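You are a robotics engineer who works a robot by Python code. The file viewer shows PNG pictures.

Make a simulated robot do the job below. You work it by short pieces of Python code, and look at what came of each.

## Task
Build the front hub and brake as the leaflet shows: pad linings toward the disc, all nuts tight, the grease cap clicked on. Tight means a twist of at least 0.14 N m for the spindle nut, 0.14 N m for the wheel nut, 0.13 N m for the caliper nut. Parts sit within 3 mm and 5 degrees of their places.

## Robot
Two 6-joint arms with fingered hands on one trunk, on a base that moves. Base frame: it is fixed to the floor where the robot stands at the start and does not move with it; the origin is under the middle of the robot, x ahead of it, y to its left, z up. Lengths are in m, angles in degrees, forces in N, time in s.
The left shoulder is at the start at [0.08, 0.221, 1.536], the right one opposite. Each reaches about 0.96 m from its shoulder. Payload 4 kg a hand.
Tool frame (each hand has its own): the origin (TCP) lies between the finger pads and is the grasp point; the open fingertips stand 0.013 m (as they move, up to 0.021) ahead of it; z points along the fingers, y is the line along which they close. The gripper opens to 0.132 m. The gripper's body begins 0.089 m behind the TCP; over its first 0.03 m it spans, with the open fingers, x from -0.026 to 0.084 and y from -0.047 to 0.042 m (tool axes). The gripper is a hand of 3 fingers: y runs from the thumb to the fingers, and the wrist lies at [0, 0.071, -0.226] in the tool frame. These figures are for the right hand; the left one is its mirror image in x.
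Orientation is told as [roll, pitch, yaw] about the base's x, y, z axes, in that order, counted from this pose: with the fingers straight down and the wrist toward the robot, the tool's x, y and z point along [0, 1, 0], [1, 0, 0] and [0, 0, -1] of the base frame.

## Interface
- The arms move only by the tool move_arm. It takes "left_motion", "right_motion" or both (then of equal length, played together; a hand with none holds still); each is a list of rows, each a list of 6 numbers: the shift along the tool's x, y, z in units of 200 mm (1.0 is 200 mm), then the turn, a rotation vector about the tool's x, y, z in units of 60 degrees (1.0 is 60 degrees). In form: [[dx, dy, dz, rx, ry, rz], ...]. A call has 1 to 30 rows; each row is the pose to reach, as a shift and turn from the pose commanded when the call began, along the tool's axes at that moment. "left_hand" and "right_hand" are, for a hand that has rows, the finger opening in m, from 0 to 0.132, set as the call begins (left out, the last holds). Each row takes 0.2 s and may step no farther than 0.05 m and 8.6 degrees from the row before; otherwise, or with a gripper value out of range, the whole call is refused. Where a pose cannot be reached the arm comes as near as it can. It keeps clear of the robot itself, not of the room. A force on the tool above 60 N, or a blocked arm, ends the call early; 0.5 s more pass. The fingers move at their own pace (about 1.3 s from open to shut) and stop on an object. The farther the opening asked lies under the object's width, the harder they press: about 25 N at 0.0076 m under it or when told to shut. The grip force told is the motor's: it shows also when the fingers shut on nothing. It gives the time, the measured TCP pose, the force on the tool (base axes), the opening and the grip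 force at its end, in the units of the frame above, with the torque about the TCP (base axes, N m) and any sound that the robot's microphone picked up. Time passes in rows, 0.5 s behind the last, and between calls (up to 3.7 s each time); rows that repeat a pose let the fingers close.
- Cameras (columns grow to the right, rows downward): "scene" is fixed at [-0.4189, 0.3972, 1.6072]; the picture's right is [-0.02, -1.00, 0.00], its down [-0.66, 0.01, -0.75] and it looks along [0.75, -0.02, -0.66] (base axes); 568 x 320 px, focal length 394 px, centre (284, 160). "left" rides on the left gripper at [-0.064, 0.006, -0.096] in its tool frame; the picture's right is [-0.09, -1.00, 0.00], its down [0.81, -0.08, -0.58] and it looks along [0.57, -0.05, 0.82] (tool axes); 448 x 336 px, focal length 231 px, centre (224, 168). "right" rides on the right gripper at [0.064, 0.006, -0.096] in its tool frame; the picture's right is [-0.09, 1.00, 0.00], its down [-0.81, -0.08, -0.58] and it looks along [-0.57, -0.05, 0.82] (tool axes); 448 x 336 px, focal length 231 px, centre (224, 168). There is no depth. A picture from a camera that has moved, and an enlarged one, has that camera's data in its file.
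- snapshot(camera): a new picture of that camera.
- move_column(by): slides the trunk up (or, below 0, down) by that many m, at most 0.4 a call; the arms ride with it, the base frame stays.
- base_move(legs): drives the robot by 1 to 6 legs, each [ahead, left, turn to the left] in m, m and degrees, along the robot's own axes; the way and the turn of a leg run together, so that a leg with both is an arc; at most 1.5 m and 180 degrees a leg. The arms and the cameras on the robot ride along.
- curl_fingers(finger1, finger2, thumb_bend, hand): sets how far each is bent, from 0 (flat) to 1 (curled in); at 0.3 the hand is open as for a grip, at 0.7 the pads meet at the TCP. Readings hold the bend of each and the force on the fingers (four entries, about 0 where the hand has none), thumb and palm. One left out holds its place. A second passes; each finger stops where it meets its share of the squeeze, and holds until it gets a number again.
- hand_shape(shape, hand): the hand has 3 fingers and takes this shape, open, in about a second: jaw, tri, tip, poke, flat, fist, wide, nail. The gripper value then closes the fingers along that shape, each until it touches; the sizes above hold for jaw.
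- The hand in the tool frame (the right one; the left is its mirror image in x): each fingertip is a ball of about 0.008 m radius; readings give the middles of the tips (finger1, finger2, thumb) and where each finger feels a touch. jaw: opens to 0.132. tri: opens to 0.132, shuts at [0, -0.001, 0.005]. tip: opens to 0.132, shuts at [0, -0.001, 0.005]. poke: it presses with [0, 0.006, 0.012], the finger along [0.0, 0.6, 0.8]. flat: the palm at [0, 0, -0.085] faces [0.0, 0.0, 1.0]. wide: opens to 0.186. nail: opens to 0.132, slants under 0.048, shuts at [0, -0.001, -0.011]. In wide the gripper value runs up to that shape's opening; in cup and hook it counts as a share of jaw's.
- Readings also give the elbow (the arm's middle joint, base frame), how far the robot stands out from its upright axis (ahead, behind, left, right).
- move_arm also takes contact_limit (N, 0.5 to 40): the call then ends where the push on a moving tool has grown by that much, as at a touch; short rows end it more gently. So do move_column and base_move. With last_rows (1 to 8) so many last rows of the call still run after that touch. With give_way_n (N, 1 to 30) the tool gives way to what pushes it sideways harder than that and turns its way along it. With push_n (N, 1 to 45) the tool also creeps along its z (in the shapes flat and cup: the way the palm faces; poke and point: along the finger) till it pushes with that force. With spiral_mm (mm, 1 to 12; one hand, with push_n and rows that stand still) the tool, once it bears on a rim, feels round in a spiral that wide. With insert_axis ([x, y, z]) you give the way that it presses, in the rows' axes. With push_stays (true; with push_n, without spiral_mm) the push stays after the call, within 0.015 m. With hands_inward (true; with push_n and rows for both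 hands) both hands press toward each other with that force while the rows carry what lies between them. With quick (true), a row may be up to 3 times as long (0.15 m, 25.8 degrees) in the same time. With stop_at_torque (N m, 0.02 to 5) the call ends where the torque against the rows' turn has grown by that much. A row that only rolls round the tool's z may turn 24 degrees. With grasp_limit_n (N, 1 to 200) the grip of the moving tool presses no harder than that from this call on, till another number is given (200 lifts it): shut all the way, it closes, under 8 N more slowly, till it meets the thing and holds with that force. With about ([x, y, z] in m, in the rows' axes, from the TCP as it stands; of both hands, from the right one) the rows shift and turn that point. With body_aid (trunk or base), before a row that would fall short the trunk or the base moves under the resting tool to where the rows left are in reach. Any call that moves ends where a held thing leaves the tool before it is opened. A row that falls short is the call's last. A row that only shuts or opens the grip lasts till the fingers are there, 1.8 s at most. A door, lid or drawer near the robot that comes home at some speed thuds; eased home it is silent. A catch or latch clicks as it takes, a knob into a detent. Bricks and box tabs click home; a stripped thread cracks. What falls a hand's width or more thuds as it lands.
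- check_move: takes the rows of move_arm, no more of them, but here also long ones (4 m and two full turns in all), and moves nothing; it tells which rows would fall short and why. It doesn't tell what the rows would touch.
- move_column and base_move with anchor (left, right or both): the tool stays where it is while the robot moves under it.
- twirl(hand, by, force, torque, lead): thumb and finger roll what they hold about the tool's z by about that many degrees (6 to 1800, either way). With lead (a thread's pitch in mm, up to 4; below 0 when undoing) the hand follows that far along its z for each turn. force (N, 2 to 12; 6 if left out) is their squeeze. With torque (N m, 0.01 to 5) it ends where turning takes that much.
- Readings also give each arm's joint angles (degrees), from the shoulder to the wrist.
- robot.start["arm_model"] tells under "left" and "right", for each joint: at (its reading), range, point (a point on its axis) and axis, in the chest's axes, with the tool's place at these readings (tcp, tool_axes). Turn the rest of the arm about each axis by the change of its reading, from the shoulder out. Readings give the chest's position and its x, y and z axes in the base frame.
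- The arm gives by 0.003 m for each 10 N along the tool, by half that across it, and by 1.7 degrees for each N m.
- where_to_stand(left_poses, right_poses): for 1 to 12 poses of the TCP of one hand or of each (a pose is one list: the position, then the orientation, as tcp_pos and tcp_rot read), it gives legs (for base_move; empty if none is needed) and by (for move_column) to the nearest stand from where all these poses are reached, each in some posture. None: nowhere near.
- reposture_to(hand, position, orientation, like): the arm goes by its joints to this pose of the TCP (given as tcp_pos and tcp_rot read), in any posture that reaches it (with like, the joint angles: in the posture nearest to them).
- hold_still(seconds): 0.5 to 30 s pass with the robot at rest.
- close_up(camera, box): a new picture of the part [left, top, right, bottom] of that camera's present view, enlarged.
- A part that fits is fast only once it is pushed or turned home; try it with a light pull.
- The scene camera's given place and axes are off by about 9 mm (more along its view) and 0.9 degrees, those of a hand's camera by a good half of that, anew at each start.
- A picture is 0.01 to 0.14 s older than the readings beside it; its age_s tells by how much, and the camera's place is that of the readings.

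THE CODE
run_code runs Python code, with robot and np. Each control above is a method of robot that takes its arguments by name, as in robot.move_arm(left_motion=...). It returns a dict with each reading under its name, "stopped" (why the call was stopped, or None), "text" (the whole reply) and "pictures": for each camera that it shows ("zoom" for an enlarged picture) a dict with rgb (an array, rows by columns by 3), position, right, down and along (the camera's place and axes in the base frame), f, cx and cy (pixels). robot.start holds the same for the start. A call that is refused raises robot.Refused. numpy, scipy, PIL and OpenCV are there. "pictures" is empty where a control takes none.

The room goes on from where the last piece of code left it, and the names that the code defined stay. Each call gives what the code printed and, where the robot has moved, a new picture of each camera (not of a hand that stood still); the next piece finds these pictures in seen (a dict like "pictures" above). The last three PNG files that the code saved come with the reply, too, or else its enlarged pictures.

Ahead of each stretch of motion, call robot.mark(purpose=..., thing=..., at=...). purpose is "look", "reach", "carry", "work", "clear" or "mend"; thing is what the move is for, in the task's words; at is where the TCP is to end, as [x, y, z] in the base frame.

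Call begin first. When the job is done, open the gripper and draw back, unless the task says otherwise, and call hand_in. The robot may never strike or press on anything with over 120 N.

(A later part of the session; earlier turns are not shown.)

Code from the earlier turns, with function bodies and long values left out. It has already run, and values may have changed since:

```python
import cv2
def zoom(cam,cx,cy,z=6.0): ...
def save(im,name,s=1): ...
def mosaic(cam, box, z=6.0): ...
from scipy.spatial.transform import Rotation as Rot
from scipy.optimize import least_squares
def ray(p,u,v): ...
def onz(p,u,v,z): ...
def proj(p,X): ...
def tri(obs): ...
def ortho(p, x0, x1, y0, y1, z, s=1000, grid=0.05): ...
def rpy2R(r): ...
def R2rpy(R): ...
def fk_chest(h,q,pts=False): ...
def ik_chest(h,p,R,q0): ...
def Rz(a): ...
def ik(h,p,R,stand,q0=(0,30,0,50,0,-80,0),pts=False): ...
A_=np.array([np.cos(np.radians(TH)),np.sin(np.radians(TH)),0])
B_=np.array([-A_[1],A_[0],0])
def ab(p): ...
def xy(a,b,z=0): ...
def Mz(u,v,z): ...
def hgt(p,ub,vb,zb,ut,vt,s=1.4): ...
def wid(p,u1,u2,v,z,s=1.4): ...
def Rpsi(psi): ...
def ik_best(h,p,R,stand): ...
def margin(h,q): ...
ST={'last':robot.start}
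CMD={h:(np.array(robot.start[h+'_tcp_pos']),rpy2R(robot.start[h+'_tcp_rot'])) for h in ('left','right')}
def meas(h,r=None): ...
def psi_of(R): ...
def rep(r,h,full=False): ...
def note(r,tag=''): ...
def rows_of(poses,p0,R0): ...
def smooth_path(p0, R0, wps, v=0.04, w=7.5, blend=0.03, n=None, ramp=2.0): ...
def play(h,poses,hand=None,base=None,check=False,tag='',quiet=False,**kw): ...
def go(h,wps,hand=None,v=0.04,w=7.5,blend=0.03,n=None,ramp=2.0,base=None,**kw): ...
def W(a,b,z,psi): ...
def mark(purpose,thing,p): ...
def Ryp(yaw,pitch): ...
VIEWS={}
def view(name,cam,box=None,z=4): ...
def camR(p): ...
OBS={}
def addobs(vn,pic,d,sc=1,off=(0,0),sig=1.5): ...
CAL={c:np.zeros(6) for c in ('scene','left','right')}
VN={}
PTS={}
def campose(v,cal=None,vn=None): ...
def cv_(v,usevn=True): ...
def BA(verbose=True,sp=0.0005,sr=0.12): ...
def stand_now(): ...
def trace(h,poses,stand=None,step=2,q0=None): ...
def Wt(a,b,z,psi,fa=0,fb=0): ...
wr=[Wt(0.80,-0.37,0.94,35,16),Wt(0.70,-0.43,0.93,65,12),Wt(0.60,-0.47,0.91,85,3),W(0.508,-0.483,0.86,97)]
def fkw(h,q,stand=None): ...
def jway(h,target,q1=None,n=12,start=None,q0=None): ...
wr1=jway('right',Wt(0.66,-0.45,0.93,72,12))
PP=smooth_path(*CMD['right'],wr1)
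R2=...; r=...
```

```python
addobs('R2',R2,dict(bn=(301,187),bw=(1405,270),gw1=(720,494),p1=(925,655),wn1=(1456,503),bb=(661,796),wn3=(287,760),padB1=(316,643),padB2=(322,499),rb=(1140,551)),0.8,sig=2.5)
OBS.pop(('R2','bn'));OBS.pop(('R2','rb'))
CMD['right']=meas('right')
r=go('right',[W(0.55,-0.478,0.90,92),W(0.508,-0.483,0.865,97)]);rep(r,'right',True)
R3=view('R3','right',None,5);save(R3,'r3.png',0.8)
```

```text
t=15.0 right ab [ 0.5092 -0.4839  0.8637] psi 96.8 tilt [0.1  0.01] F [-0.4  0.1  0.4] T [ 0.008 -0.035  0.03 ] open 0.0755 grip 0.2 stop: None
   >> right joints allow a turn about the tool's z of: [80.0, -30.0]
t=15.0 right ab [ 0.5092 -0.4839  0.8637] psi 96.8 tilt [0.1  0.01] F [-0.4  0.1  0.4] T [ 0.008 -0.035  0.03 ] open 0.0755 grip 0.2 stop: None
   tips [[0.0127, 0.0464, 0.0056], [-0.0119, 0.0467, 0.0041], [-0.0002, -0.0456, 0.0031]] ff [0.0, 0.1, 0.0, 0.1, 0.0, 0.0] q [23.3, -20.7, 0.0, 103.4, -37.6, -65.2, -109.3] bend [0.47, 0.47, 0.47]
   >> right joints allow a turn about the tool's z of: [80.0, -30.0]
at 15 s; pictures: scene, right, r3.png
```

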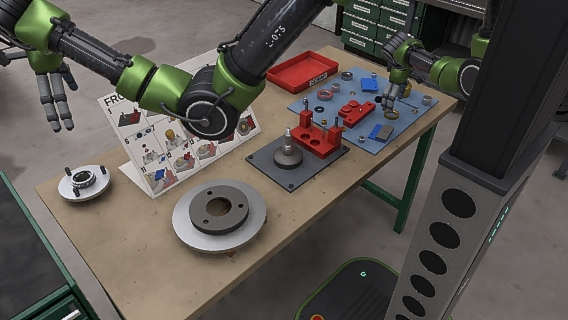

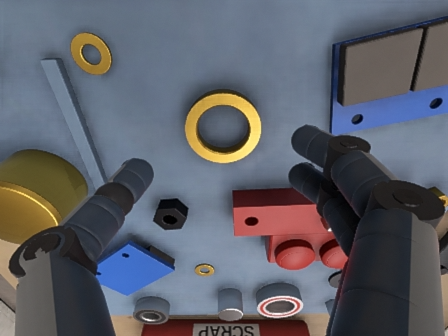

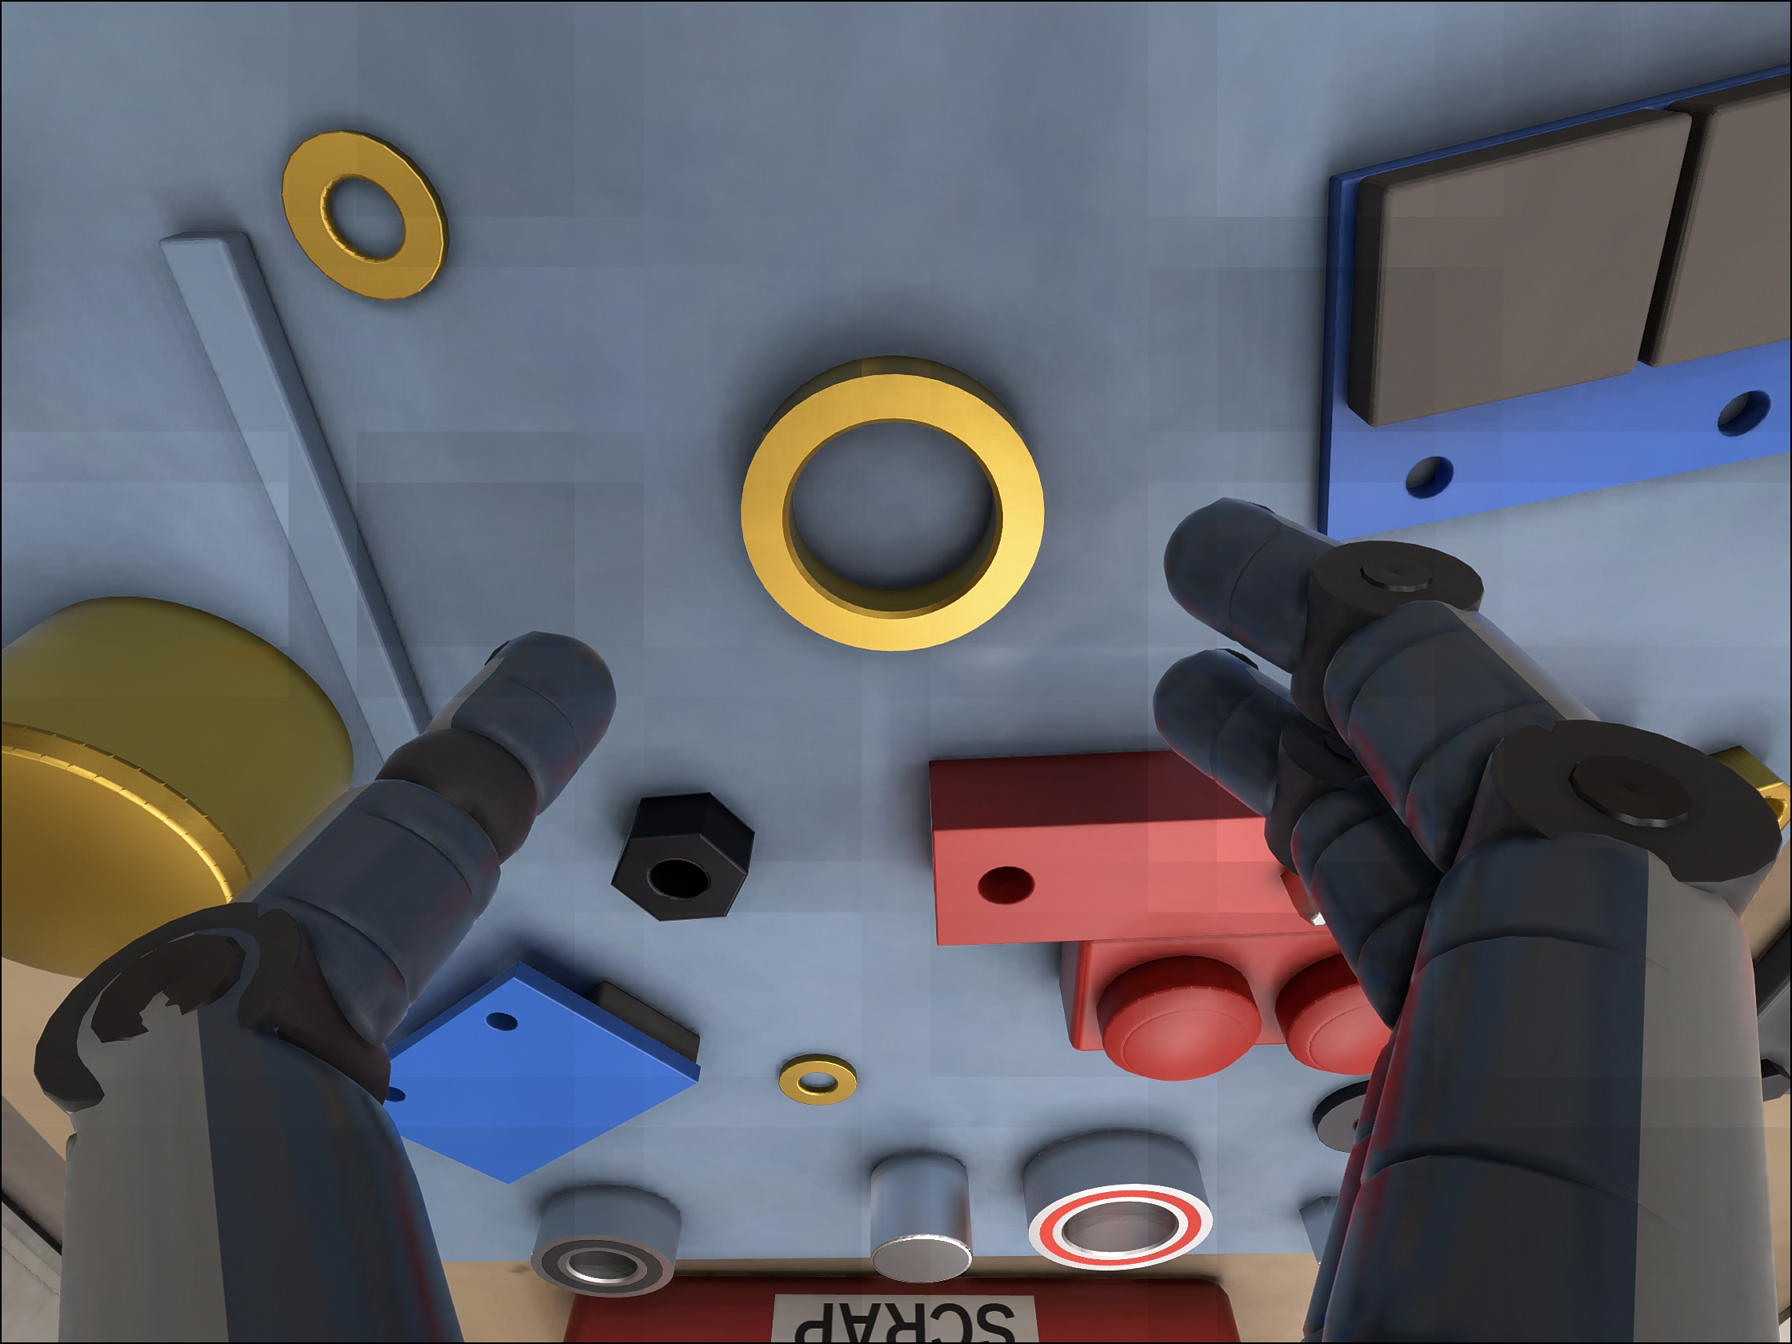

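```python
from scipy.ndimage import map_coordinates,gaussian_filter1d,gaussian_filter
def samp(p,X):
    uv=proj(p,X)-0.5;H_,W_=p['rgb'].shape[:2]
    ok=(uv[...,0]>3)&(uv[...,0]<W_-4)&(uv[...,1]>3)&(uv[...,1]<H_-4)
    im=cv2.remap(p['rgb'],uv[...,0].astype(np.float32),uv[...,1].astype(np.float32),cv2.INTER_LINEAR).astype(np.float32)
    return im,ok
def fitcirc(p,c,r0,band=0.0015,arc=None,fixr=False,rtol=0.0008,n=None,pol=0):
    # horizontal (or normal n) circle near c; arc=(mid,half) in table degrees, or 'far'/'near' from the camera
    c=np.array(c,float);N=180
    e1,e2=A_,B_
    if n is not None: e1=A_-n*(A_@n);e1/=np.linalg.norm(e1);e2=np.cross(n,e1)
    if isinstance(arc,str):
        d=ab(c-np.array(p['position']));m=np.degrees(np.arctan2(d[1],d[0]));arc=(m if arc=='far' else m+180,105)
    th=np.radians(np.linspace(0,360,N,endpoint=False) if arc is None else np.concatenate([np.linspace(m-h_,m+h_,N) for m,h_ in np.reshape(arc,(-1,2))]))
    px=np.linalg.norm(c-p['position'])/p['f'];step=px/3
    U=np.cos(th)[:,None]*e1+np.sin(th)[:,None]*e2
    ext=band+rtol+4*px;rr=np.arange(max(r0-ext,0),r0+ext,step)
    im,ok=samp(p,c+U[:,None,:]*rr[None,:,None])
    G=gaussian_filter1d(np.sqrt(im+4),3.0,axis=1,order=1)
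    g=np.linalg.norm(G,axis=2)*ok
    if pol: g=g*(G.sum(2)*pol>0)
    g=g/(g.max(1,keepdims=True)+0.3*np.percentile(g.max(1),70)+1e-6)
    best=(-1,);ds=np.arange(-band,band+1e-9,max(px*0.7,band/14));I=np.arange(len(th))
    rs=[r0] if fixr else np.arange(r0-rtol,r0+rtol+1e-9,max(px*0.7,rtol/8))
    DX,DY=[a.ravel() for a in np.meshgrid(ds,ds)]
    sh=DX[:,None]*np.cos(th)+DY[:,None]*np.sin(th)
    for r_ in rs:
        idx=np.clip(np.round((r_+sh-rr[0])/step).astype(int),0,len(rr)-1);s=g[I,idx].sum(1);k=s.argmax()
        if s[k]>best[0]: best=(s[k],DX[k],DY[k],r_)
    x=np.array(best[1:])
    for it,wd in enumerate((2.5,1.8)):
        sh=x[0]*np.cos(th)+x[1]*np.sin(th);pr=sh+np.sqrt(np.maximum(x[2]**2-(x[0]**2+x[1]**2-sh**2),0))
        m=np.abs(rr[None]-pr[:,None])<wd*px;gm=g*m;k=np.clip(gm.argmax(1),1,len(rr)-2)
        y0,y1,y2=g[I,k-1],g[I,k],g[I,k+1];good=(y1>=y0)&(y1>=y2)&(y1>0.12)&m[I,k]
        re=rr[k]+step*0.5*(y0-y2)/np.minimum(y0-2*y1+y2,-1e-9)*good
        Q=np.stack([re*np.cos(th),re*np.sin(th)],1)[good]
        if len(Q)<10: return None
        fn=lambda y:(np.linalg.norm(Q-y[:2]*px,axis=1)-(r0 if fixr else y[2]*px))/px
        s=least_squares(fn,x/px,loss='soft_l1',f_scale=0.5);x=s.x*px
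        if fixr: x[2]=r0
    cc=c+x[0]*e1+x[1]*e2
    return dict(c=cc,r=x[2],frac=good.mean(),rms=np.sqrt(np.mean(s.fun**2)),pts=c+Q[:,:1]*e1+Q[:,1:]*e2,p=p,e=(e1,e2))
def tile(p,c,rad,fits=(),size=300,marks=()):
    uv=proj(p,c);hw=rad*p['f']/np.linalg.norm(np.array(c)-p['position'])*1.25;s=size/(2*hw)
    T=np.array([[s,0,size/2-s*(uv[0]-0.5)],[0,s,size/2-s*(uv[1]-0.5)]])
    im=cv2.warpAffine(p['rgb'],T,(size,size),flags=cv2.INTER_CUBIC)
    def px_(X): return (proj(p,X)-uv)*s+size/2
    for f in fits:
        if f is None: continue
        th=np.linspace(0,2*np.pi,49);Q=px_(f['c']+f['r']*(np.cos(th)[:,None]*f['e'][0]+np.sin(th)[:,None]*f['e'][1]))
        for q in Q: cv2.circle(im,tuple((q*16).astype(int)),14,(0,255,0),-1,cv2.LINE_AA,4)
        cv2.drawMarker(im,tuple(np.round(px_(f['c'])).astype(int)),(0,255,255),0,7,1)
    for X in marks: cv2.drawMarker(im,tuple(np.round(px_(X)).astype(int)),(255,0,255),0,9,1)
    return im
def sheet(tiles,name,cols=6,labels=None):
    s=tiles[0].shape[0];cols=min(cols,len(tiles));rows=(len(tiles)+cols-1)//cols;out=np.zeros((rows*s,cols*s,3),np.uint8)
    for i,t in enumerate(tiles):
        t=t.copy()
        if labels: cv2.putText(t,labels[i],(4,16),0,0.5,(255,255,0),1,cv2.LINE_AA)
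        out[i//cols*s:i//cols*s+s,i%cols*s:i%cols*s+s]=t
    save(out,name)
def circ(c,r): return dict(c=np.array(c),r=r,e=(A_,B_))
def setobs(vn,k,p,X,sig=0.7):
    uv=proj(p,X);OBS[(vn,k)]=((uv[0]-p['cx'])/p['f'],(uv[1]-p['cy'])/p['f'],sig/p['f'])
addobs('R3',R3,dict(gw2=(363,217),padA1=(1429,477),padA2=(1744,413),calh2=(1006,885),bn=(679,879),gw1=(818,1081),padB2=(501,1021),bb=(603,1265),p1=(921,1258),rb=(1120,1228)),0.8,sig=1.5)
sd=BA()
CIRC=dict(ring=(0.026,None),rb=(0.0245,None),bb=(0.020,None),gw1=(0.011,None),gw2=(0.011,None),padA1=(0.0033,None),padA2=(0.0033,None),padB1=(0.0033,None),padB2=(0.0033,None),calh1=(0.0055,None),calh2=(0.0055,None),bore1=(0.016,None),bore2=(0.016,None),dh1=(0.007,None),dh2=(0.007,None),dh3=(0.007,None),bw=(0.0175,None),p1=(0.015,None))
T_=[];Lb=[]
for vn,ks in dict(R3=['ring','gw2','padA1','padA2','calh2','gw1','padB2','rb','bb','p1'],R2=['bw','gw1','padB1','padB2','bb','rb','p1'],R1=['bw','rb','bb','gw1','padB1','padB2','ring']).items():
    p=cv_(VIEWS[vn])
    for k in ks:
        f=fitcirc(p,PTS[k],CIRC[k][0],band=0.001,rtol=0.0012)
        print(vn,k,(ab(f['c']-PTS[k])*1000).round(2),round(f['r']*1000,2),round(f['frac'],2),round(f['rms'],2))
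        T_.append(tile(p,PTS[k],CIRC[k][0]*1.1,[f]));Lb.append(vn+' '+k)
sheet(T_,'t.png',6,Lb)
```

```text
chi2 44.9 dof 151
scene [ 3.87  0.07 -8.04 -0.71 -0.3  -0.26] +- [2.75 3.11 2.44 0.13 0.12 0.12]
left [ 2.39  0.86 -1.43 -0.11 -0.05 -0.  ] +- [1.11 1.34 1.61 0.12 0.13 0.12]
right [ 3.22 -4.64 -5.17  0.08 -0.09  0.22] +- [1.01 1.24 1.64 0.15 0.18 0.12]
S1 n 34 rms 0.55 vn  []
L0 n 7 rms 0.74 vn [-0.19  0.11 -0.03  0.01  0.03  0.05] []
L1 n 26 rms 0.47 vn [ 0.2   0.31 -0.12  0.08 -0.03  0.04] []
L2 n 30 rms 0.57 vn [-0.1  -0.28  0.09 -0.06  0.01 -0.08] []
R1 n 12 rms 0.36 vn [ 0.22 -0.02 -0.09 -0.01 -0.05 -0.01] []
R0 n 1 rms 0.53 vn [-0.04  0.15 -0.03  0.02  0.01  0.02] []
R2 n 8 rms 0.41 vn [ 0.16 -0.01  0.35 -0.01 -0.05  0.01] []
R3 n 10 rms 0.26 vn [-0.21 -0.24 -0.18 -0.04  0.03 -0.04] []
R3 ring [-0.64 -1.03  0.  ] 25.77 1.0 0.18
R3 gw2 [0.39 0.04 0.  ] 11.46 1.0 0.62
R3 padA1 [0.18 0.11 0.  ] 3.89 1.0 0.2
R3 padA2 [0.18 0.03 0.  ] 3.86 1.0 0.24
R3 calh2 [0.23 0.06 0.  ] 5.79 1.0 0.46
R3 gw1 [ 1.45 -0.16  0.  ] 11.52 1.0 0.5
R3 padB2 [0.32 0.09 0.  ] 3.77 1.0 0.34
R3 rb [1.32 0.48 0.  ] 25.39 1.0 0.29
R3 bb [ 1.88 -0.26  0.  ] 19.99 1.0 0.34
R3 p1 [1.13 0.36 0.  ] 16.26 0.76 0.97
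R2 bw [-0.39 -1.    0.  ] 17.99 0.61 0.85
R2 gw1 [ 0.82 -0.3   0.  ] 11.49 1.0 0.32
R2 padB1 [0.06 0.17 0.  ] 3.77 1.0 0.22
R2 padB2 [0.21 0.33 0.  ] 3.81 1.0 0.21
R2 bb [ 0.82 -0.46  0.  ] 19.92 1.0 0.24
R2 rb [1.33 0.17 0.  ] 25.43 0.75 0.15
R2 p1 [ 0.8  -0.11  0.  ] 15.68 0.88 0.78
R1 bw [-0.29 -0.7   0.  ] 18.03 0.97 0.44
R1 rb [-0.23 -0.78  0.  ] 25.52 1.0 0.18
R1 bb [-0.03 -0.95  0.  ] 19.91 1.0 0.24
R1 gw1 [-0.54 -1.16  0.  ] 11.6 0.99 0.42
R1 padB1 [ 0.16 -0.08  0.  ] 3.68 1.0 0.26
R1 padB2 [-0.05 -0.15  0.  ] 3.7 1.0 0.27
R1 ring [ 0.21 -0.37  0.  ] 25.92 0.98 0.26
at 15 s; pictures: t.png
```

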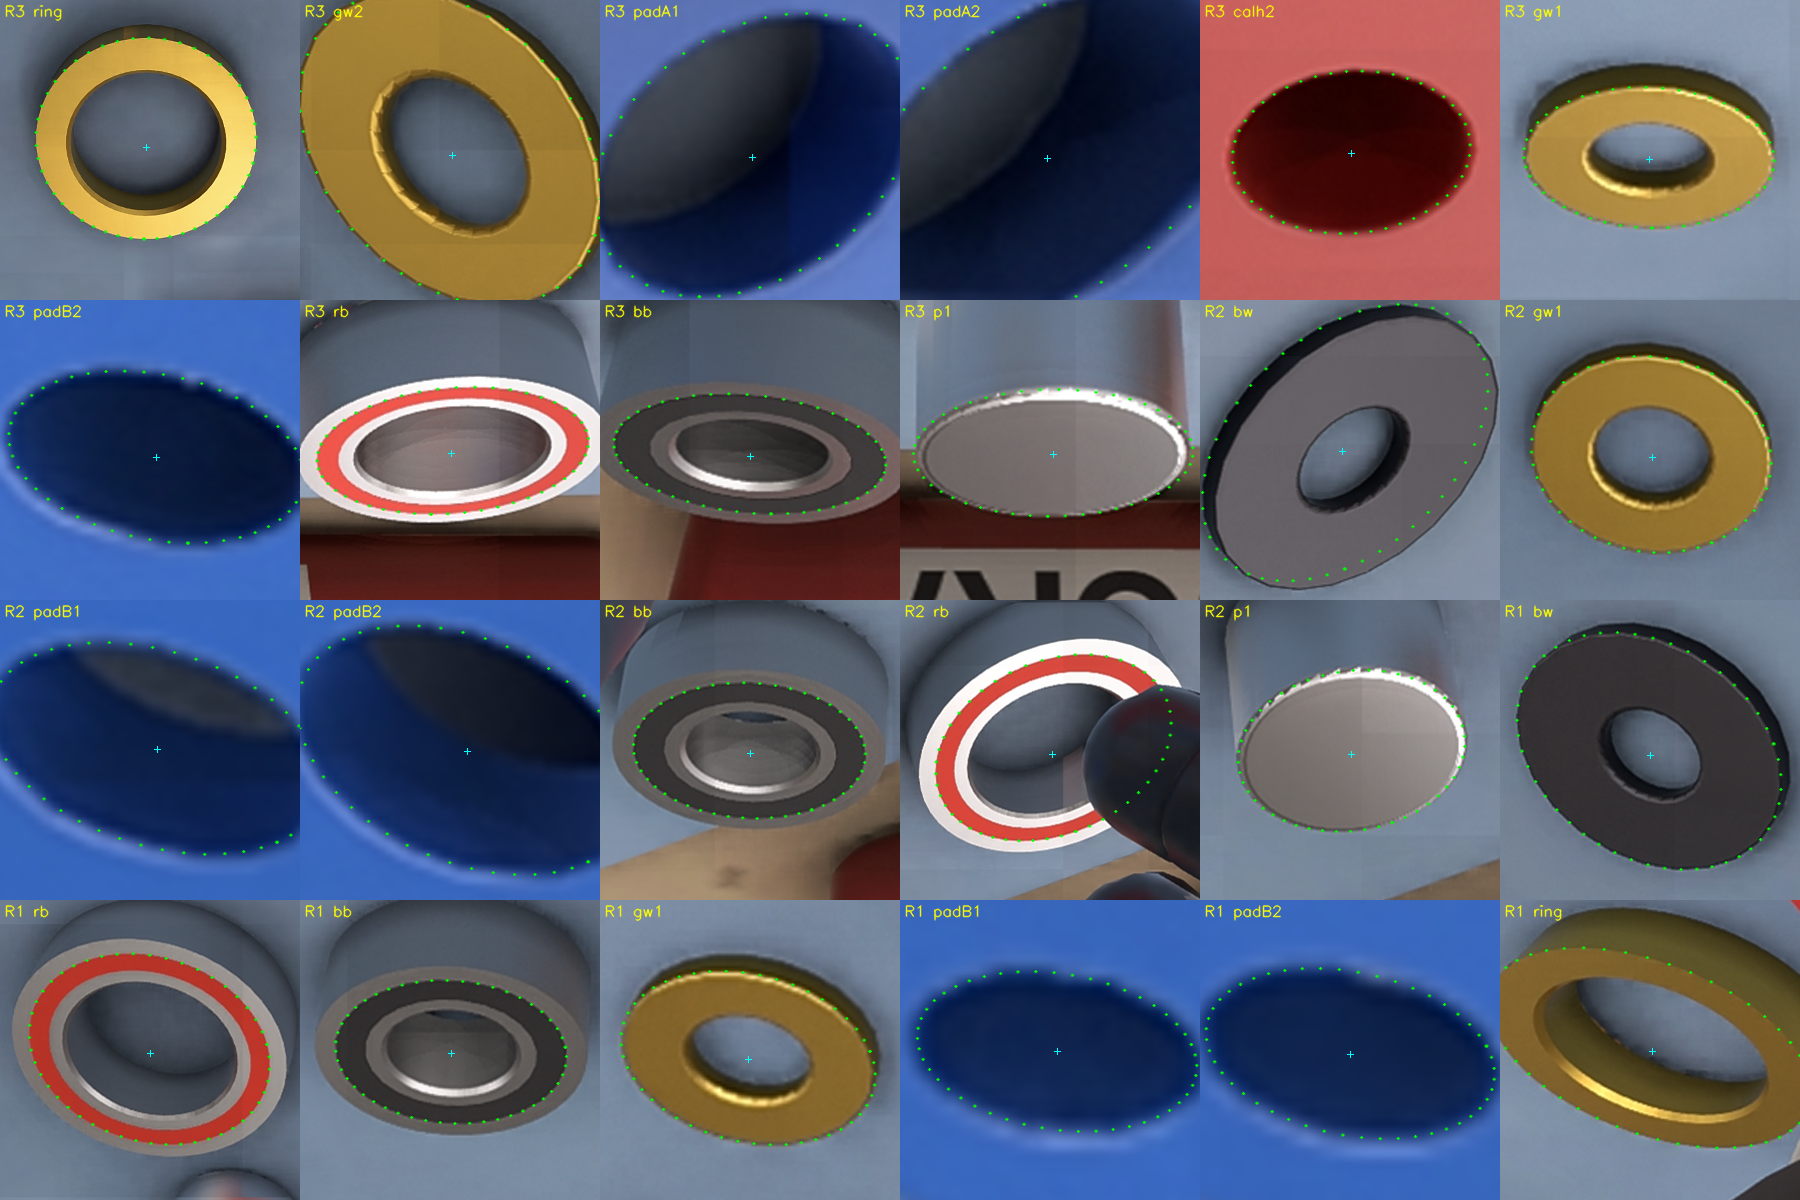

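```python
CIRC=dict(ring=0.0259,rb=0.0254,bb=0.0199,gw1=0.0115,gw2=0.0115,padA1=0.0038,padA2=0.0038,padB1=0.0038,padB2=0.0038,calh1=0.0058,calh2=0.0058,bore1=0.0163,bore2=0.0163,dh1=0.0068,dh2=0.0068,dh3=0.0068)
def autoobs(vn,ks,show=None,sig=0.6,band=0.0015,quiet=False):
    p=cv_(VIEWS[vn])
    for k in ks:
        f=fitcirc(p,PTS[k],CIRC[k],band=band,rtol=0.0005)
        ok=f is not None and f['frac']>0.7 and f['rms']<0.7
        if not quiet or not ok: print(vn,k,*( ((ab(f['c']-PTS[k])*1000).round(2),round(f['r']*1000,2),round(f['frac'],2),round(f['rms'],2)) if f else ()),'' if ok else 'SKIP')
        if ok: setobs(vn,k,p,f['c'],sig)
        if show is not None: show.append((tile(p,PTS[k],CIRC[k]*1.2,[f],200),vn+' '+k))
sh=[]
for vn,ks in dict(R3=['ring','gw2','padA1','padA2','calh2','gw1','padB2','rb','bb'],R2=['gw1','padB1','padB2','bb','rb'],R1=['rb','bb','gw1','padB1','padB2','ring'],L0=['rb','calh1'],L1=['rb','gw1','calh1','padA1','padA2','padB1','padB2','bore1','bore2','dh1','dh2','dh3'],L2=['rb','gw1','gw2','ring','calh1','calh2','padB1','padB2','bore1','dh1','dh2','dh3'],S1=['rb','bb','ring','gw1','gw2','calh1','calh2','padA1','padA2','padB1','padB2','bore1','bore2','dh1','dh2','dh3']).items():
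    autoobs(vn,ks,sh,quiet=True)
for k in list(OBS):
    if k[1] in('p1','bw') and k[0] in('R1','R2','R3','L0'): OBS[k]=OBS[k][:2]+(OBS[k][2]*2,)
sheet([a for a,b in sh],'t.png',9,[b for a,b in sh])
sd=BA()
for k in PTS: print(k,ab(PTS[k]),(sd[k]*1000).round(1))
for n,v in VIEWS.items():
    if v['cam']!='scene':
        p,R=v['tcp'];print(n,R.T@(v['position']-p),Rot.from_matrix(R.T@camR(v)).as_rotvec(degrees=True).round(2))
```

```text
chi2 68.7 dof 155
scene [ 4.38  1.72 -8.44 -0.62 -0.34 -0.2 ] +- [1.92 2.3  2.1  0.09 0.08 0.08]
left [ 1.97  0.49 -1.56 -0.07 -0.03  0.03] +- [0.85 1.16 1.44 0.11 0.11 0.1 ]
right [ 2.62 -5.23 -5.17 -0.01  0.03  0.24] +- [0.59 1.03 1.45 0.11 0.11 0.09]
S1 n 34 rms 0.65 vn  []
L0 n 7 rms 0.37 vn [-0.12  0.16 -0.19  0.03  0.05  0.  ] []
L1 n 26 rms 0.38 vn [ 0.27  0.38  0.13  0.09 -0.02  0.07] []
L2 n 30 rms 1.11 vn [-0.14 -0.33  0.01 -0.07  0.01 -0.06] [('gw1', np.float64(4.2))]
R1 n 12 rms 0.3 vn [ 0.16 -0.08 -0.26  0.02 -0.08 -0.01] []
R0 n 1 rms 0.48 vn [-0.01  0.15 -0.02  0.02  0.    0.02] []
R2 n 9 rms 0.32 vn [ 0.14 -0.09  0.54 -0.07 -0.08  0.05] []
R3 n 11 rms 0.27 vn [-0.29 -0.18 -0.22 -0.01  0.04 -0.1 ] []
bw [ 0.7091 -0.3296  0.81  ] [0.6 0.6 1.8]
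rb [ 0.7498 -0.4047  0.8245] [0.4 0.4 1.7]
p1 [ 0.7508 -0.4682  0.8323] [0.7 0.6 1.7]
gn1 [ 0.6437 -0.2809  0.8189] [0.5 0.5 1.7]
gw1 [ 0.693  -0.5     0.8099] [0.4 0.4 1.7]
wn1 [ 0.7726 -0.3237  0.8239] [0.5 0.5 1.7]
calh1 [ 0.5764 -0.3349  0.8294] [0.4 0.4 1.7]
calh2 [ 0.5855 -0.4566  0.8296] [0.5 0.5 1.7]
pin1 [ 0.6216 -0.1904  0.8857] [0.5 0.6 1.7]
pin2 [ 0.5714 -0.1907  0.8854] [0.7 0.8 1.8]
sp [ 0.5968 -0.0597  0.9321] [0.7 0.7 1.8]
stud1 [ 0.6578 -0.2027  0.9254] [0.7 0.7 1.8]
stud2 [ 0.5358 -0.2023  0.9258] [0.7 0.8 1.8]
bore1 [ 0.6176 -0.1579  0.833 ] [0.5 0.5 1.7]
bore2 [ 0.5755 -0.1578  0.8327] [0.5 0.5 1.7]
boltA [0.6847 0.0148 0.8125] [0.7 0.7 1.9]
boltB [0.5088 0.0152 0.8129] [0.8 0.8 1.9]
padB1 [ 0.6787 -0.6143  0.8227] [0.5 0.5 1.7]
padB2 [ 0.6454 -0.5771  0.8226] [0.5 0.5 1.7]
padA1 [ 0.5001 -0.3892  0.8123] [0.4 0.5 1.7]
padA2 [ 0.4877 -0.3408  0.8123] [0.5 0.5 1.7]
bb [ 0.7807 -0.5732  0.8237] [0.5 0.5 1.7]
wn3 [ 0.7092 -0.657   0.8243] [1.1 0.9 1.9]
ring [ 0.5086 -0.482   0.8177] [0.5 0.5 1.8]
p2 [ 0.4627 -0.6374  0.8318] [1.3 0.9 2.1]
gn2 [ 0.572  -0.2965  0.8191] [0.8 0.9 1.9]
wn2 [ 0.4949 -0.2925  0.8241] [0.9 0.9 2. ]
gw2 [ 0.464  -0.5625  0.809 ] [0.6 0.6 1.8]
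bn [ 0.5952 -0.5278  0.8201] [0.9 0.6 1.8]
cap [ 0.5639 -0.6299  0.8478] [2.1 1.4 2.2]
dh1 [0.6112 0.2176 0.8553] [0.7 0.7 1.8]
dh2 [0.5189 0.1877 0.8554] [0.6 0.7 1.8]
dh3 [0.539  0.2826 0.8552] [0.7 0.7 1.8]
hs2 [0.9072 0.3752 0.8567] [1.3 0.8 2.5]
boltC [ 0.6845 -0.2257  0.8135] [0.6 0.6 1.8]
L0 [-0.0636  0.007  -0.0972] [-26.44  29.11 -91.86]
R0 [ 0.0633  0.0059 -0.0965] [-26.64 -29.17  92.17]
L1 [-0.063   0.0058 -0.0959] [-26.36  29.12 -92.11]
R1 [ 0.0655  0.0071 -0.0952] [-26.61 -29.28  91.97]
L2 [-0.0648  0.0063 -0.0953] [-26.26  29.1  -92.1 ]
R2 [ 0.0636  0.0057 -0.0958] [-26.62 -28.95  92.22]
R3 [ 0.0638  0.0051 -0.0977] [-26.6  -29.03  91.87]
at 15 s; pictures: t.png
```

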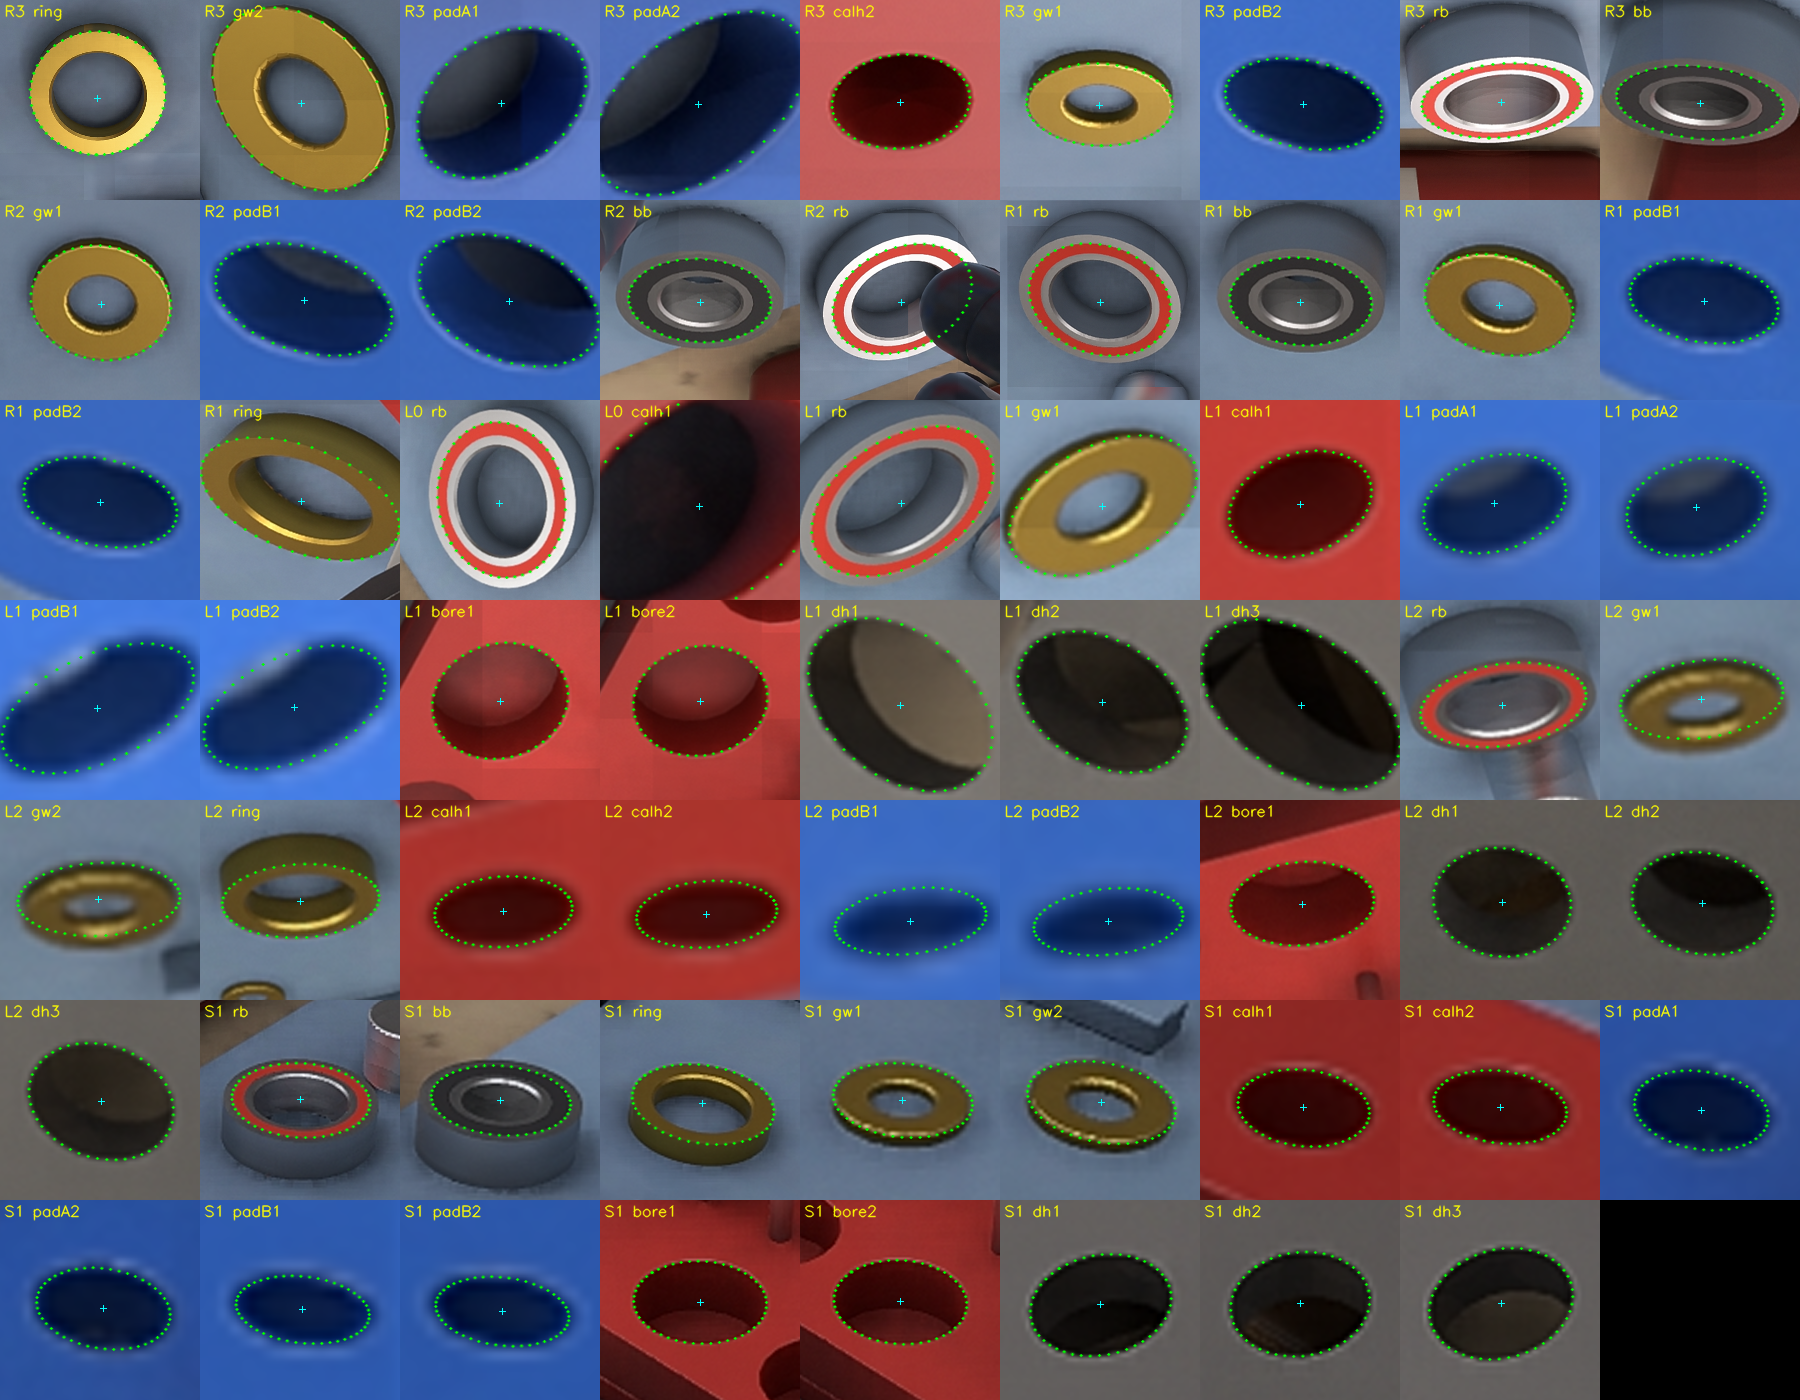

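```python
OBS.pop(('L2','gw1'));OBS.pop(('L2','gw2'))
sd=BA(sp=0.00003,sr=0.005)
sd=BA(sp=0.0007,sr=0.1)
# fingertip balls in the right camera
def tipsW(v): p,R=v['tcp'];return [p+R@np.array(t) for t in v['tips']]
p=cv_(R3);T_=[]
for X in tipsW(R3):
    d=X-p['position'];d/=np.linalg.norm(d);e1=np.cross(d,[0,0,1]);e1/=np.linalg.norm(e1)
    T_.append(tile(p,X,0.014,[dict(c=X,r=0.008,e=(e1,np.cross(d,e1)))],500))
sheet(T_,'t.png',3)
```

```text
chi2 297.1 dof 151
scene [  1.74  -1.79 -10.75  -0.82  -0.23  -0.32] +- [1.53 1.46 1.1  0.06 0.07 0.06]
left [ 3.96 -1.51 -2.19 -0.19 -0.25  0.05] +- [0.37 0.5  0.57 0.03 0.04 0.03]
right [ 3.57 -5.64 -4.25  0.07 -0.22  0.08] +- [0.4  0.41 0.44 0.04 0.07 0.03]
S1 n 34 rms 1.27 vn  [('calh1', np.float64(3.4)), ('gw2', np.float64(3.4))]
L0 n 7 rms 2.94 vn [-0.    0.03  0.    0.    0.    0.  ] [('rb', np.float64(6.7))]
L1 n 26 rms 1.86 vn [ 0.04  0.03 -0.02  0.01 -0.01  0.01] [('padB1', np.float64(3.8)), ('padB2', np.float64(3.5)), ('padA1', np.float64(4.4)), ('padA2', np.float64(5.1))]
L2 n 28 rms 1.35 vn [-0.02 -0.02  0.01 -0.01  0.   -0.01] [('rb', np.float64(3.0))]
R1 n 12 rms 1.19 vn [ 0.   -0.01  0.   -0.   -0.   -0.  ] []
R0 n 1 rms 0.28 vn [ 0.  0.  0.  0. -0.  0.] []
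R2 n 9 rms 1.55 vn [ 0.02 -0.01  0.02 -0.   -0.    0.  ] [('bb', np.float64(3.3))]
R3 n 11 rms 1.46 vn [-0.04 -0.   -0.02 -0.    0.   -0.  ] [('bb', np.float64(3.2))]
chi2 50.3 dof 151
scene [ 4.17  1.51 -8.4  -0.64 -0.33 -0.21] +- [2.18 2.37 2.36 0.09 0.09 0.09]
left [ 2.11  0.48 -1.46 -0.06 -0.04  0.02] +- [0.97 1.3  1.63 0.1  0.1  0.1 ]
right [ 2.43 -5.36 -4.95 -0.02  0.05  0.25] +- [0.67 1.18 1.65 0.1  0.11 0.09]
S1 n 34 rms 0.62 vn  []
L0 n 7 rms 0.36 vn [-0.15  0.21 -0.31  0.02  0.03  0.01] []
L1 n 26 rms 0.38 vn [ 0.37  0.47  0.06  0.07 -0.01  0.06] []
L2 n 28 rms 0.77 vn [-0.21 -0.43  0.18 -0.05 -0.   -0.06] []
R1 n 12 rms 0.28 vn [ 0.26 -0.14 -0.38  0.01 -0.06 -0.01] []
R0 n 1 rms 0.42 vn [ 0.01  0.27 -0.01  0.01  0.    0.01] []
R2 n 9 rms 0.31 vn [ 0.09 -0.14  0.67 -0.06 -0.05  0.06] []
R3 n 11 rms 0.22 vn [-0.33 -0.22 -0.23 -0.01  0.03 -0.08] []
at 15 s; pictures: t.png
```

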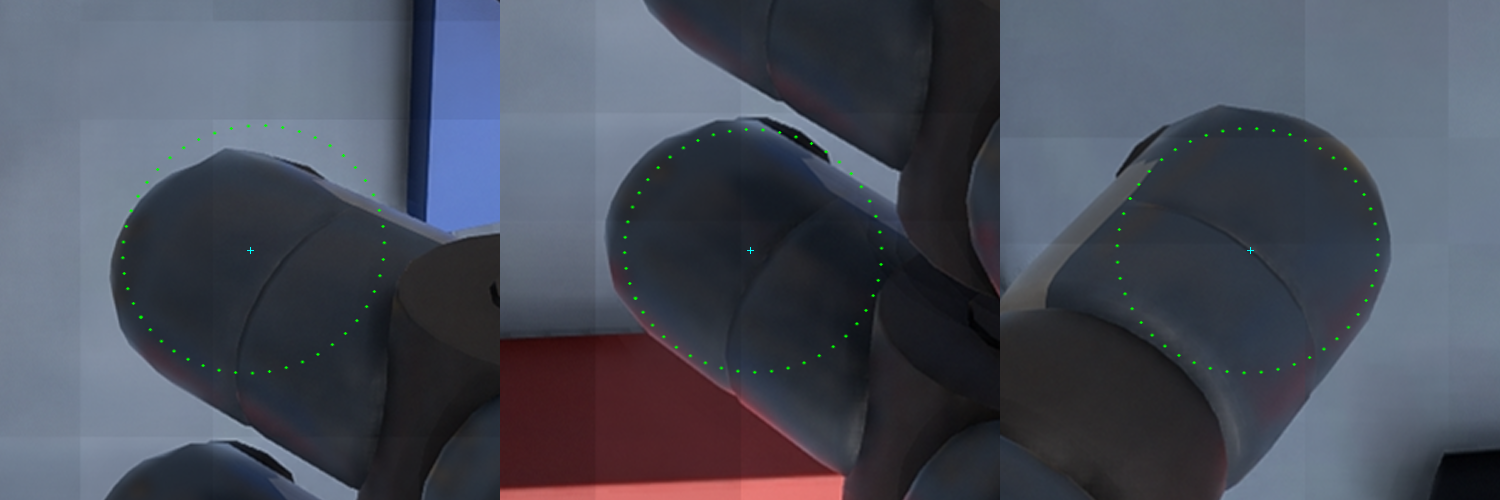

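```python
Rn=Rot.from_rotvec([-26.55,-29.11,92.03],degrees=True).as_matrix()
al=Rn[:,2];Mx=np.diag([-1,1,1.])
MOUNT={'right':(np.array([0.064,0.006,-0.096]),Rn),'left':(np.array([-0.064,0.006,-0.096]),Mx@Rn@np.diag([-1,1,1.]))}
print(Rot.from_matrix(MOUNT['left'][1]).as_rotvec(degrees=True))
def fuse(v):
    if v['cam']=='scene' or 'raw' in v: return
    v['raw']=(np.array(v['position']),camR(v));p,R=v['tcp'];mp,mR=MOUNT[v['cam']]
    pc=(v['raw'][0]+p+R@mp)/2;Rc=Rot.from_matrix([v['raw'][1],R@mR]).mean().as_matrix()
    v.update(position=pc,right=Rc[:,0],down=Rc[:,1],along=Rc[:,2])
_view=view
def view(name,cam,box=None,z=4):
    d=_view(name,cam,box,z);fuse(d);VN.pop(name,None);return d
for v in VIEWS.values(): fuse(v)
def tcp_of(v):
    c=cv_(v);p,R=np.array(c['position']),camR(c);cal=CAL[v['cam']];mp,mR=MOUNT[v['cam']]
    R=R@Rot.from_rotvec(cal[3:]).as_matrix().T;p=p-R@cal[:3];Rt=R@mR.T
    return p-Rt@mp,Rt
sd=BA(sp=0.0004,sr=0.07)
for n in ('R1','R2','R3'):
    p,R=tcp_of(VIEWS[n]);print(n,ab(p),ab(VIEWS[n]['tcp'][0]),ab(VIEWS[n]['cmd'][0]),psi_of(R),ab(R[:,2])*57.3)
print(ab(PTS['ring']),ab(PTS['gw2']))
CMD['right']=tcp_of(R3)
def lin(p0,R0,p1,R1=None,step=0.001):
    R1=R0 if R1 is None else R1;n=max(1,int(np.ceil(np.linalg.norm(p1-p0)/step-1e-6)));rv=Rot.from_matrix(R1@R0.T).as_rotvec()
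    return [(p0+(p1-p0)*k/n,Rot.from_rotvec(rv*k/n).as_matrix()@R0) for k in range(1,n+1)]
Rg=Rpsi(97);c=PTS['ring']-Rg[:,1]*0.0012
def at(c,z): return np.array([c[0],c[1],z])
PP=smooth_path(*CMD['right'],[(at(c,0.824),Rg)],v=0.01,ramp=1)+lin(at(c,0.824),Rg,at(c,0.815))
mark('reach','spacer ring',at(c,0.82))
r=play('right',PP,hand=0.066,contact_limit=3);rep(r,'right',True)
R4=view('R4','right',None,4);save(R4,'r.png',0.7)
```

```text
[-26.55  29.11 -92.03]
chi2 50.2 dof 151
scene [ 4.55  1.39 -6.93 -0.64 -0.35 -0.14] +- [1.84 1.98 1.89 0.08 0.08 0.08]
left [ 2.4   1.13 -0.78  0.09 -0.    0.03] +- [0.74 0.98 1.25 0.08 0.08 0.07]
right [ 2.36 -5.79 -4.72 -0.04  0.08  0.32] +- [0.53 0.88 1.26 0.08 0.09 0.07]
S1 n 34 rms 0.61 vn  []
L0 n 7 rms 0.41 vn [-0.06  0.12  0.05  0.01  0.01 -0.01] []
L1 n 26 rms 0.39 vn [ 0.25  0.07 -0.1   0.05  0.01  0.08] []
L2 n 28 rms 0.81 vn [-0.16 -0.12  0.05 -0.03 -0.03 -0.06] []
R1 n 12 rms 0.32 vn [ 0.1   0.06 -0.32  0.02 -0.02  0.  ] []
R0 n 1 rms 0.35 vn [-0.05  0.03 -0.02  0.    0.01  0.  ] []
R2 n 9 rms 0.27 vn [ 0.09 -0.15  0.17 -0.02 -0.02 -0.  ] []
R3 n 11 rms 0.2 vn [-0.17 -0.    0.17  0.   -0.   -0.02] []
R1 [ 0.8535 -0.2947  0.9857] [ 0.8529 -0.2953  0.9863] [ 0.8529 -0.2953  0.9863] 0.01070616867497165 [ -0.2114  -0.0695 -57.2996]
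R2 [ 0.657  -0.4493  0.9304] [ 0.6569 -0.449   0.9304] [ 0.66 -0.45  0.93] 72.3582326838337 [ 11.8622   0.0138 -56.0587]
R3 [ 0.5092 -0.484   0.8647] [ 0.5092 -0.4839  0.8637] [ 0.508 -0.483  0.865] 96.87046596949199 [  0.0955   0.0273 -57.2999]
[ 0.5085 -0.4818  0.8167] [ 0.4638 -0.5618  0.8087]
t=18.2 right ab [ 0.5094 -0.483   0.8218] psi 96.8 tilt [-0.01  0.1 ] F [-0.3 -1.1  0.3] T [0.035 0.022 0.05 ] open 0.0663 grip 0.0 stop: stopped in row 11 (right hand): the force on the tool changed by as much as was asked; the commanded pose now lies on the row's line, as far along as the tool got
   >> right_touch: [[0.0118, 0.0419, 0.0139], [-0.0113, 0.0413, 0.0152], -]
   >> right joints allow a turn about the tool's z of: [110.0, -40.0]
   >> stopped in row 11 (right hand): the force on the tool changed by as much as was asked; the commanded pose now lies on the row's line, as far along as the tool got
t=18.2 right ab [ 0.5094 -0.483   0.8218] psi 96.8 tilt [-0.01  0.1 ] F [-0.3 -1.1  0.3] T [0.035 0.022 0.05 ] open 0.0663 grip 0.0 stop: stopped in row 11 (right hand): the force on the tool changed by as much as was asked; the commanded pose now lies on the row's line, as far along as the tool got
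   tips [[0.012, 0.0411, 0.0048], [-0.0123, 0.041, 0.005], [0.0005, -0.0423, 0.0038]] ff [0.2, 0.2, 0.1, 0.1, 0.0, 0.0] q [23.4, -18.8, 0.0, 94.7, -39.7, -59.9, -104.6] bend [0.5, 0.5, 0.5]
   >> right_touch: [[0.0118, 0.0419, 0.0139], [-0.0113, 0.0413, 0.0152], -]
   >> right joints allow a turn about the tool's z of: [110.0, -40.0]
   >> stopped in row 11 (right hand): the force on the tool changed by as much as was asked; the commanded pose now lies on the row's line, as far along as the tool got
at 18 s; pictures: scene, right, r.png
```

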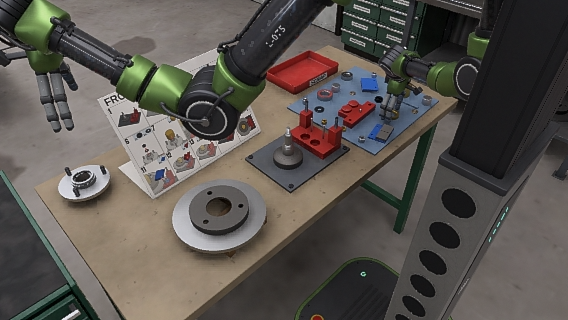

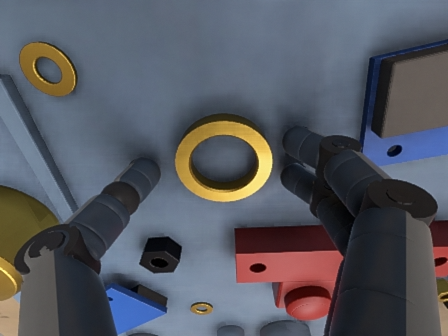

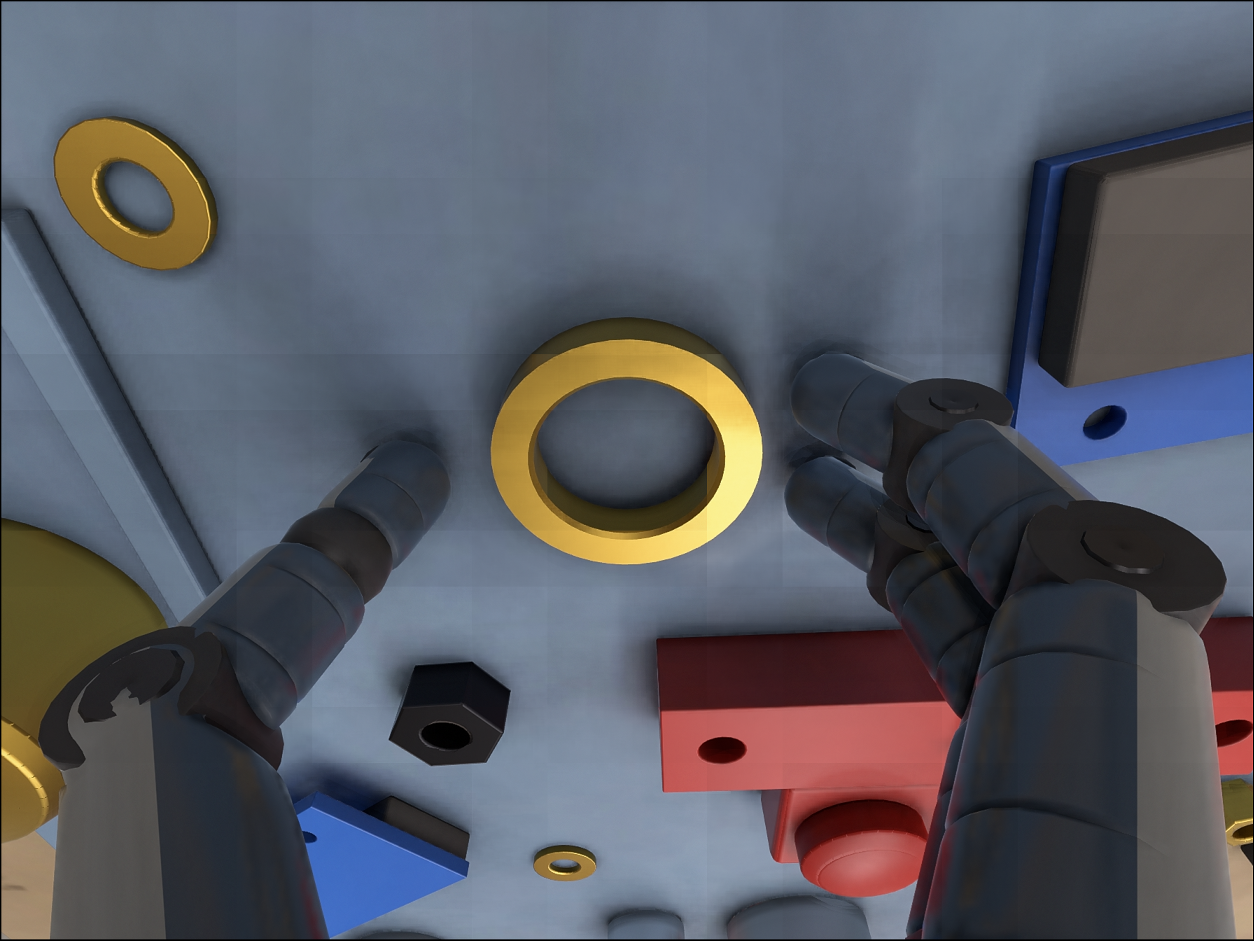

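```python
def rep(r,h,full=False):
    p,R=meas(h,r)
    print('t=%.1f'%r['time'],h,'ab',ab(p),'psi %.1f'%psi_of(R),'tilt',np.round(ab(R[:,2])[:2]*57.3,2),'F',ab(r[h+'_force']).round(1),'T',ab(r[h+'_ft_torque']).round(3),'open',r[h+'_opening'],'grip',r[h+'_grip_force'])
    print('   tips',r[h+'_fingertips'],'ff',r[h+'_finger forces'],'q',r[h+'_joint angles'])
    known=('time','left_','right_','trunk','robot x','stands','chest','at ')
    for ln in r['text'].split('\n'):
        if ln.strip() and not ln.startswith(known) and 'joints allow' not in ln: print('   >>',ln)
        elif 'touch' in ln and ln.startswith(h): print('   >>',ln)
autoobs('R4',['ring','gw2','padA1','calh2','gw1']);sd=BA(False,sp=0.0004,sr=0.07)
CMD['right']=tcp_of(R4);print(ab(CMD['right'][0]),ab(PTS['ring']))
p0,R0_=CMD['right']
r=play('right',[(p0,R0_)],hand=0.0,grasp_limit_n=12)
R5=view('R5','right',[100,60,350,260],6);save(R5,'r.png',0.7)
```

```text
R4 ring [0.34 0.43 0.  ] 25.87 1.0 0.17 
R4 gw2 [0.43 0.54 0.  ] 11.45 1.0 0.36 
R4 padA1 [0.51 0.13 0.  ] 3.87 1.0 0.23 
R4 calh2 [-0.13  0.2   0.  ] 5.76 1.0 0.56 
R4 gw1 [-0.76  0.25  0.  ] 11.44 1.0 0.45 
chi2 53.8 dof 161
scene [ 4.36  1.51 -6.56 -0.64 -0.34 -0.15] +- [1.79 1.92 1.83 0.08 0.08 0.07]
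left [ 2.42  1.1  -0.63  0.09  0.    0.04] +- [0.73 0.97 1.21 0.08 0.08 0.07]
right [ 2.27 -6.01 -4.8  -0.06  0.1   0.31] +- [0.51 0.85 1.23 0.07 0.09 0.07]
[ 0.5095 -0.4841  0.8226] [ 0.5085 -0.4817  0.8166]
t=19.4 right ab [ 0.5093 -0.4828  0.8221] psi 96.8 tilt [0.1  0.01] F [ 0.1 -0.1  0.3] T [ 0.029 -0.028  0.02 ] open 0.0439 grip 12.0
   tips [[0.0123, 0.0318, 0.0062], [-0.0115, 0.0316, 0.0064], [-0.0002, -0.0307, 0.0054]] ff [1.5, 2.3, 0.0, 0.0, 2.8, 0.1] q [23.3, -18.8, 0.0, 94.7, -39.8, -59.9, -104.5]
   >> right_touch: [[0.011, 0.0258, 0.0075], [-0.0096, 0.0269, 0.0089], [0.001, -0.0242, 0.0055]]
at 19 s; pictures: scene, right, r.png
```

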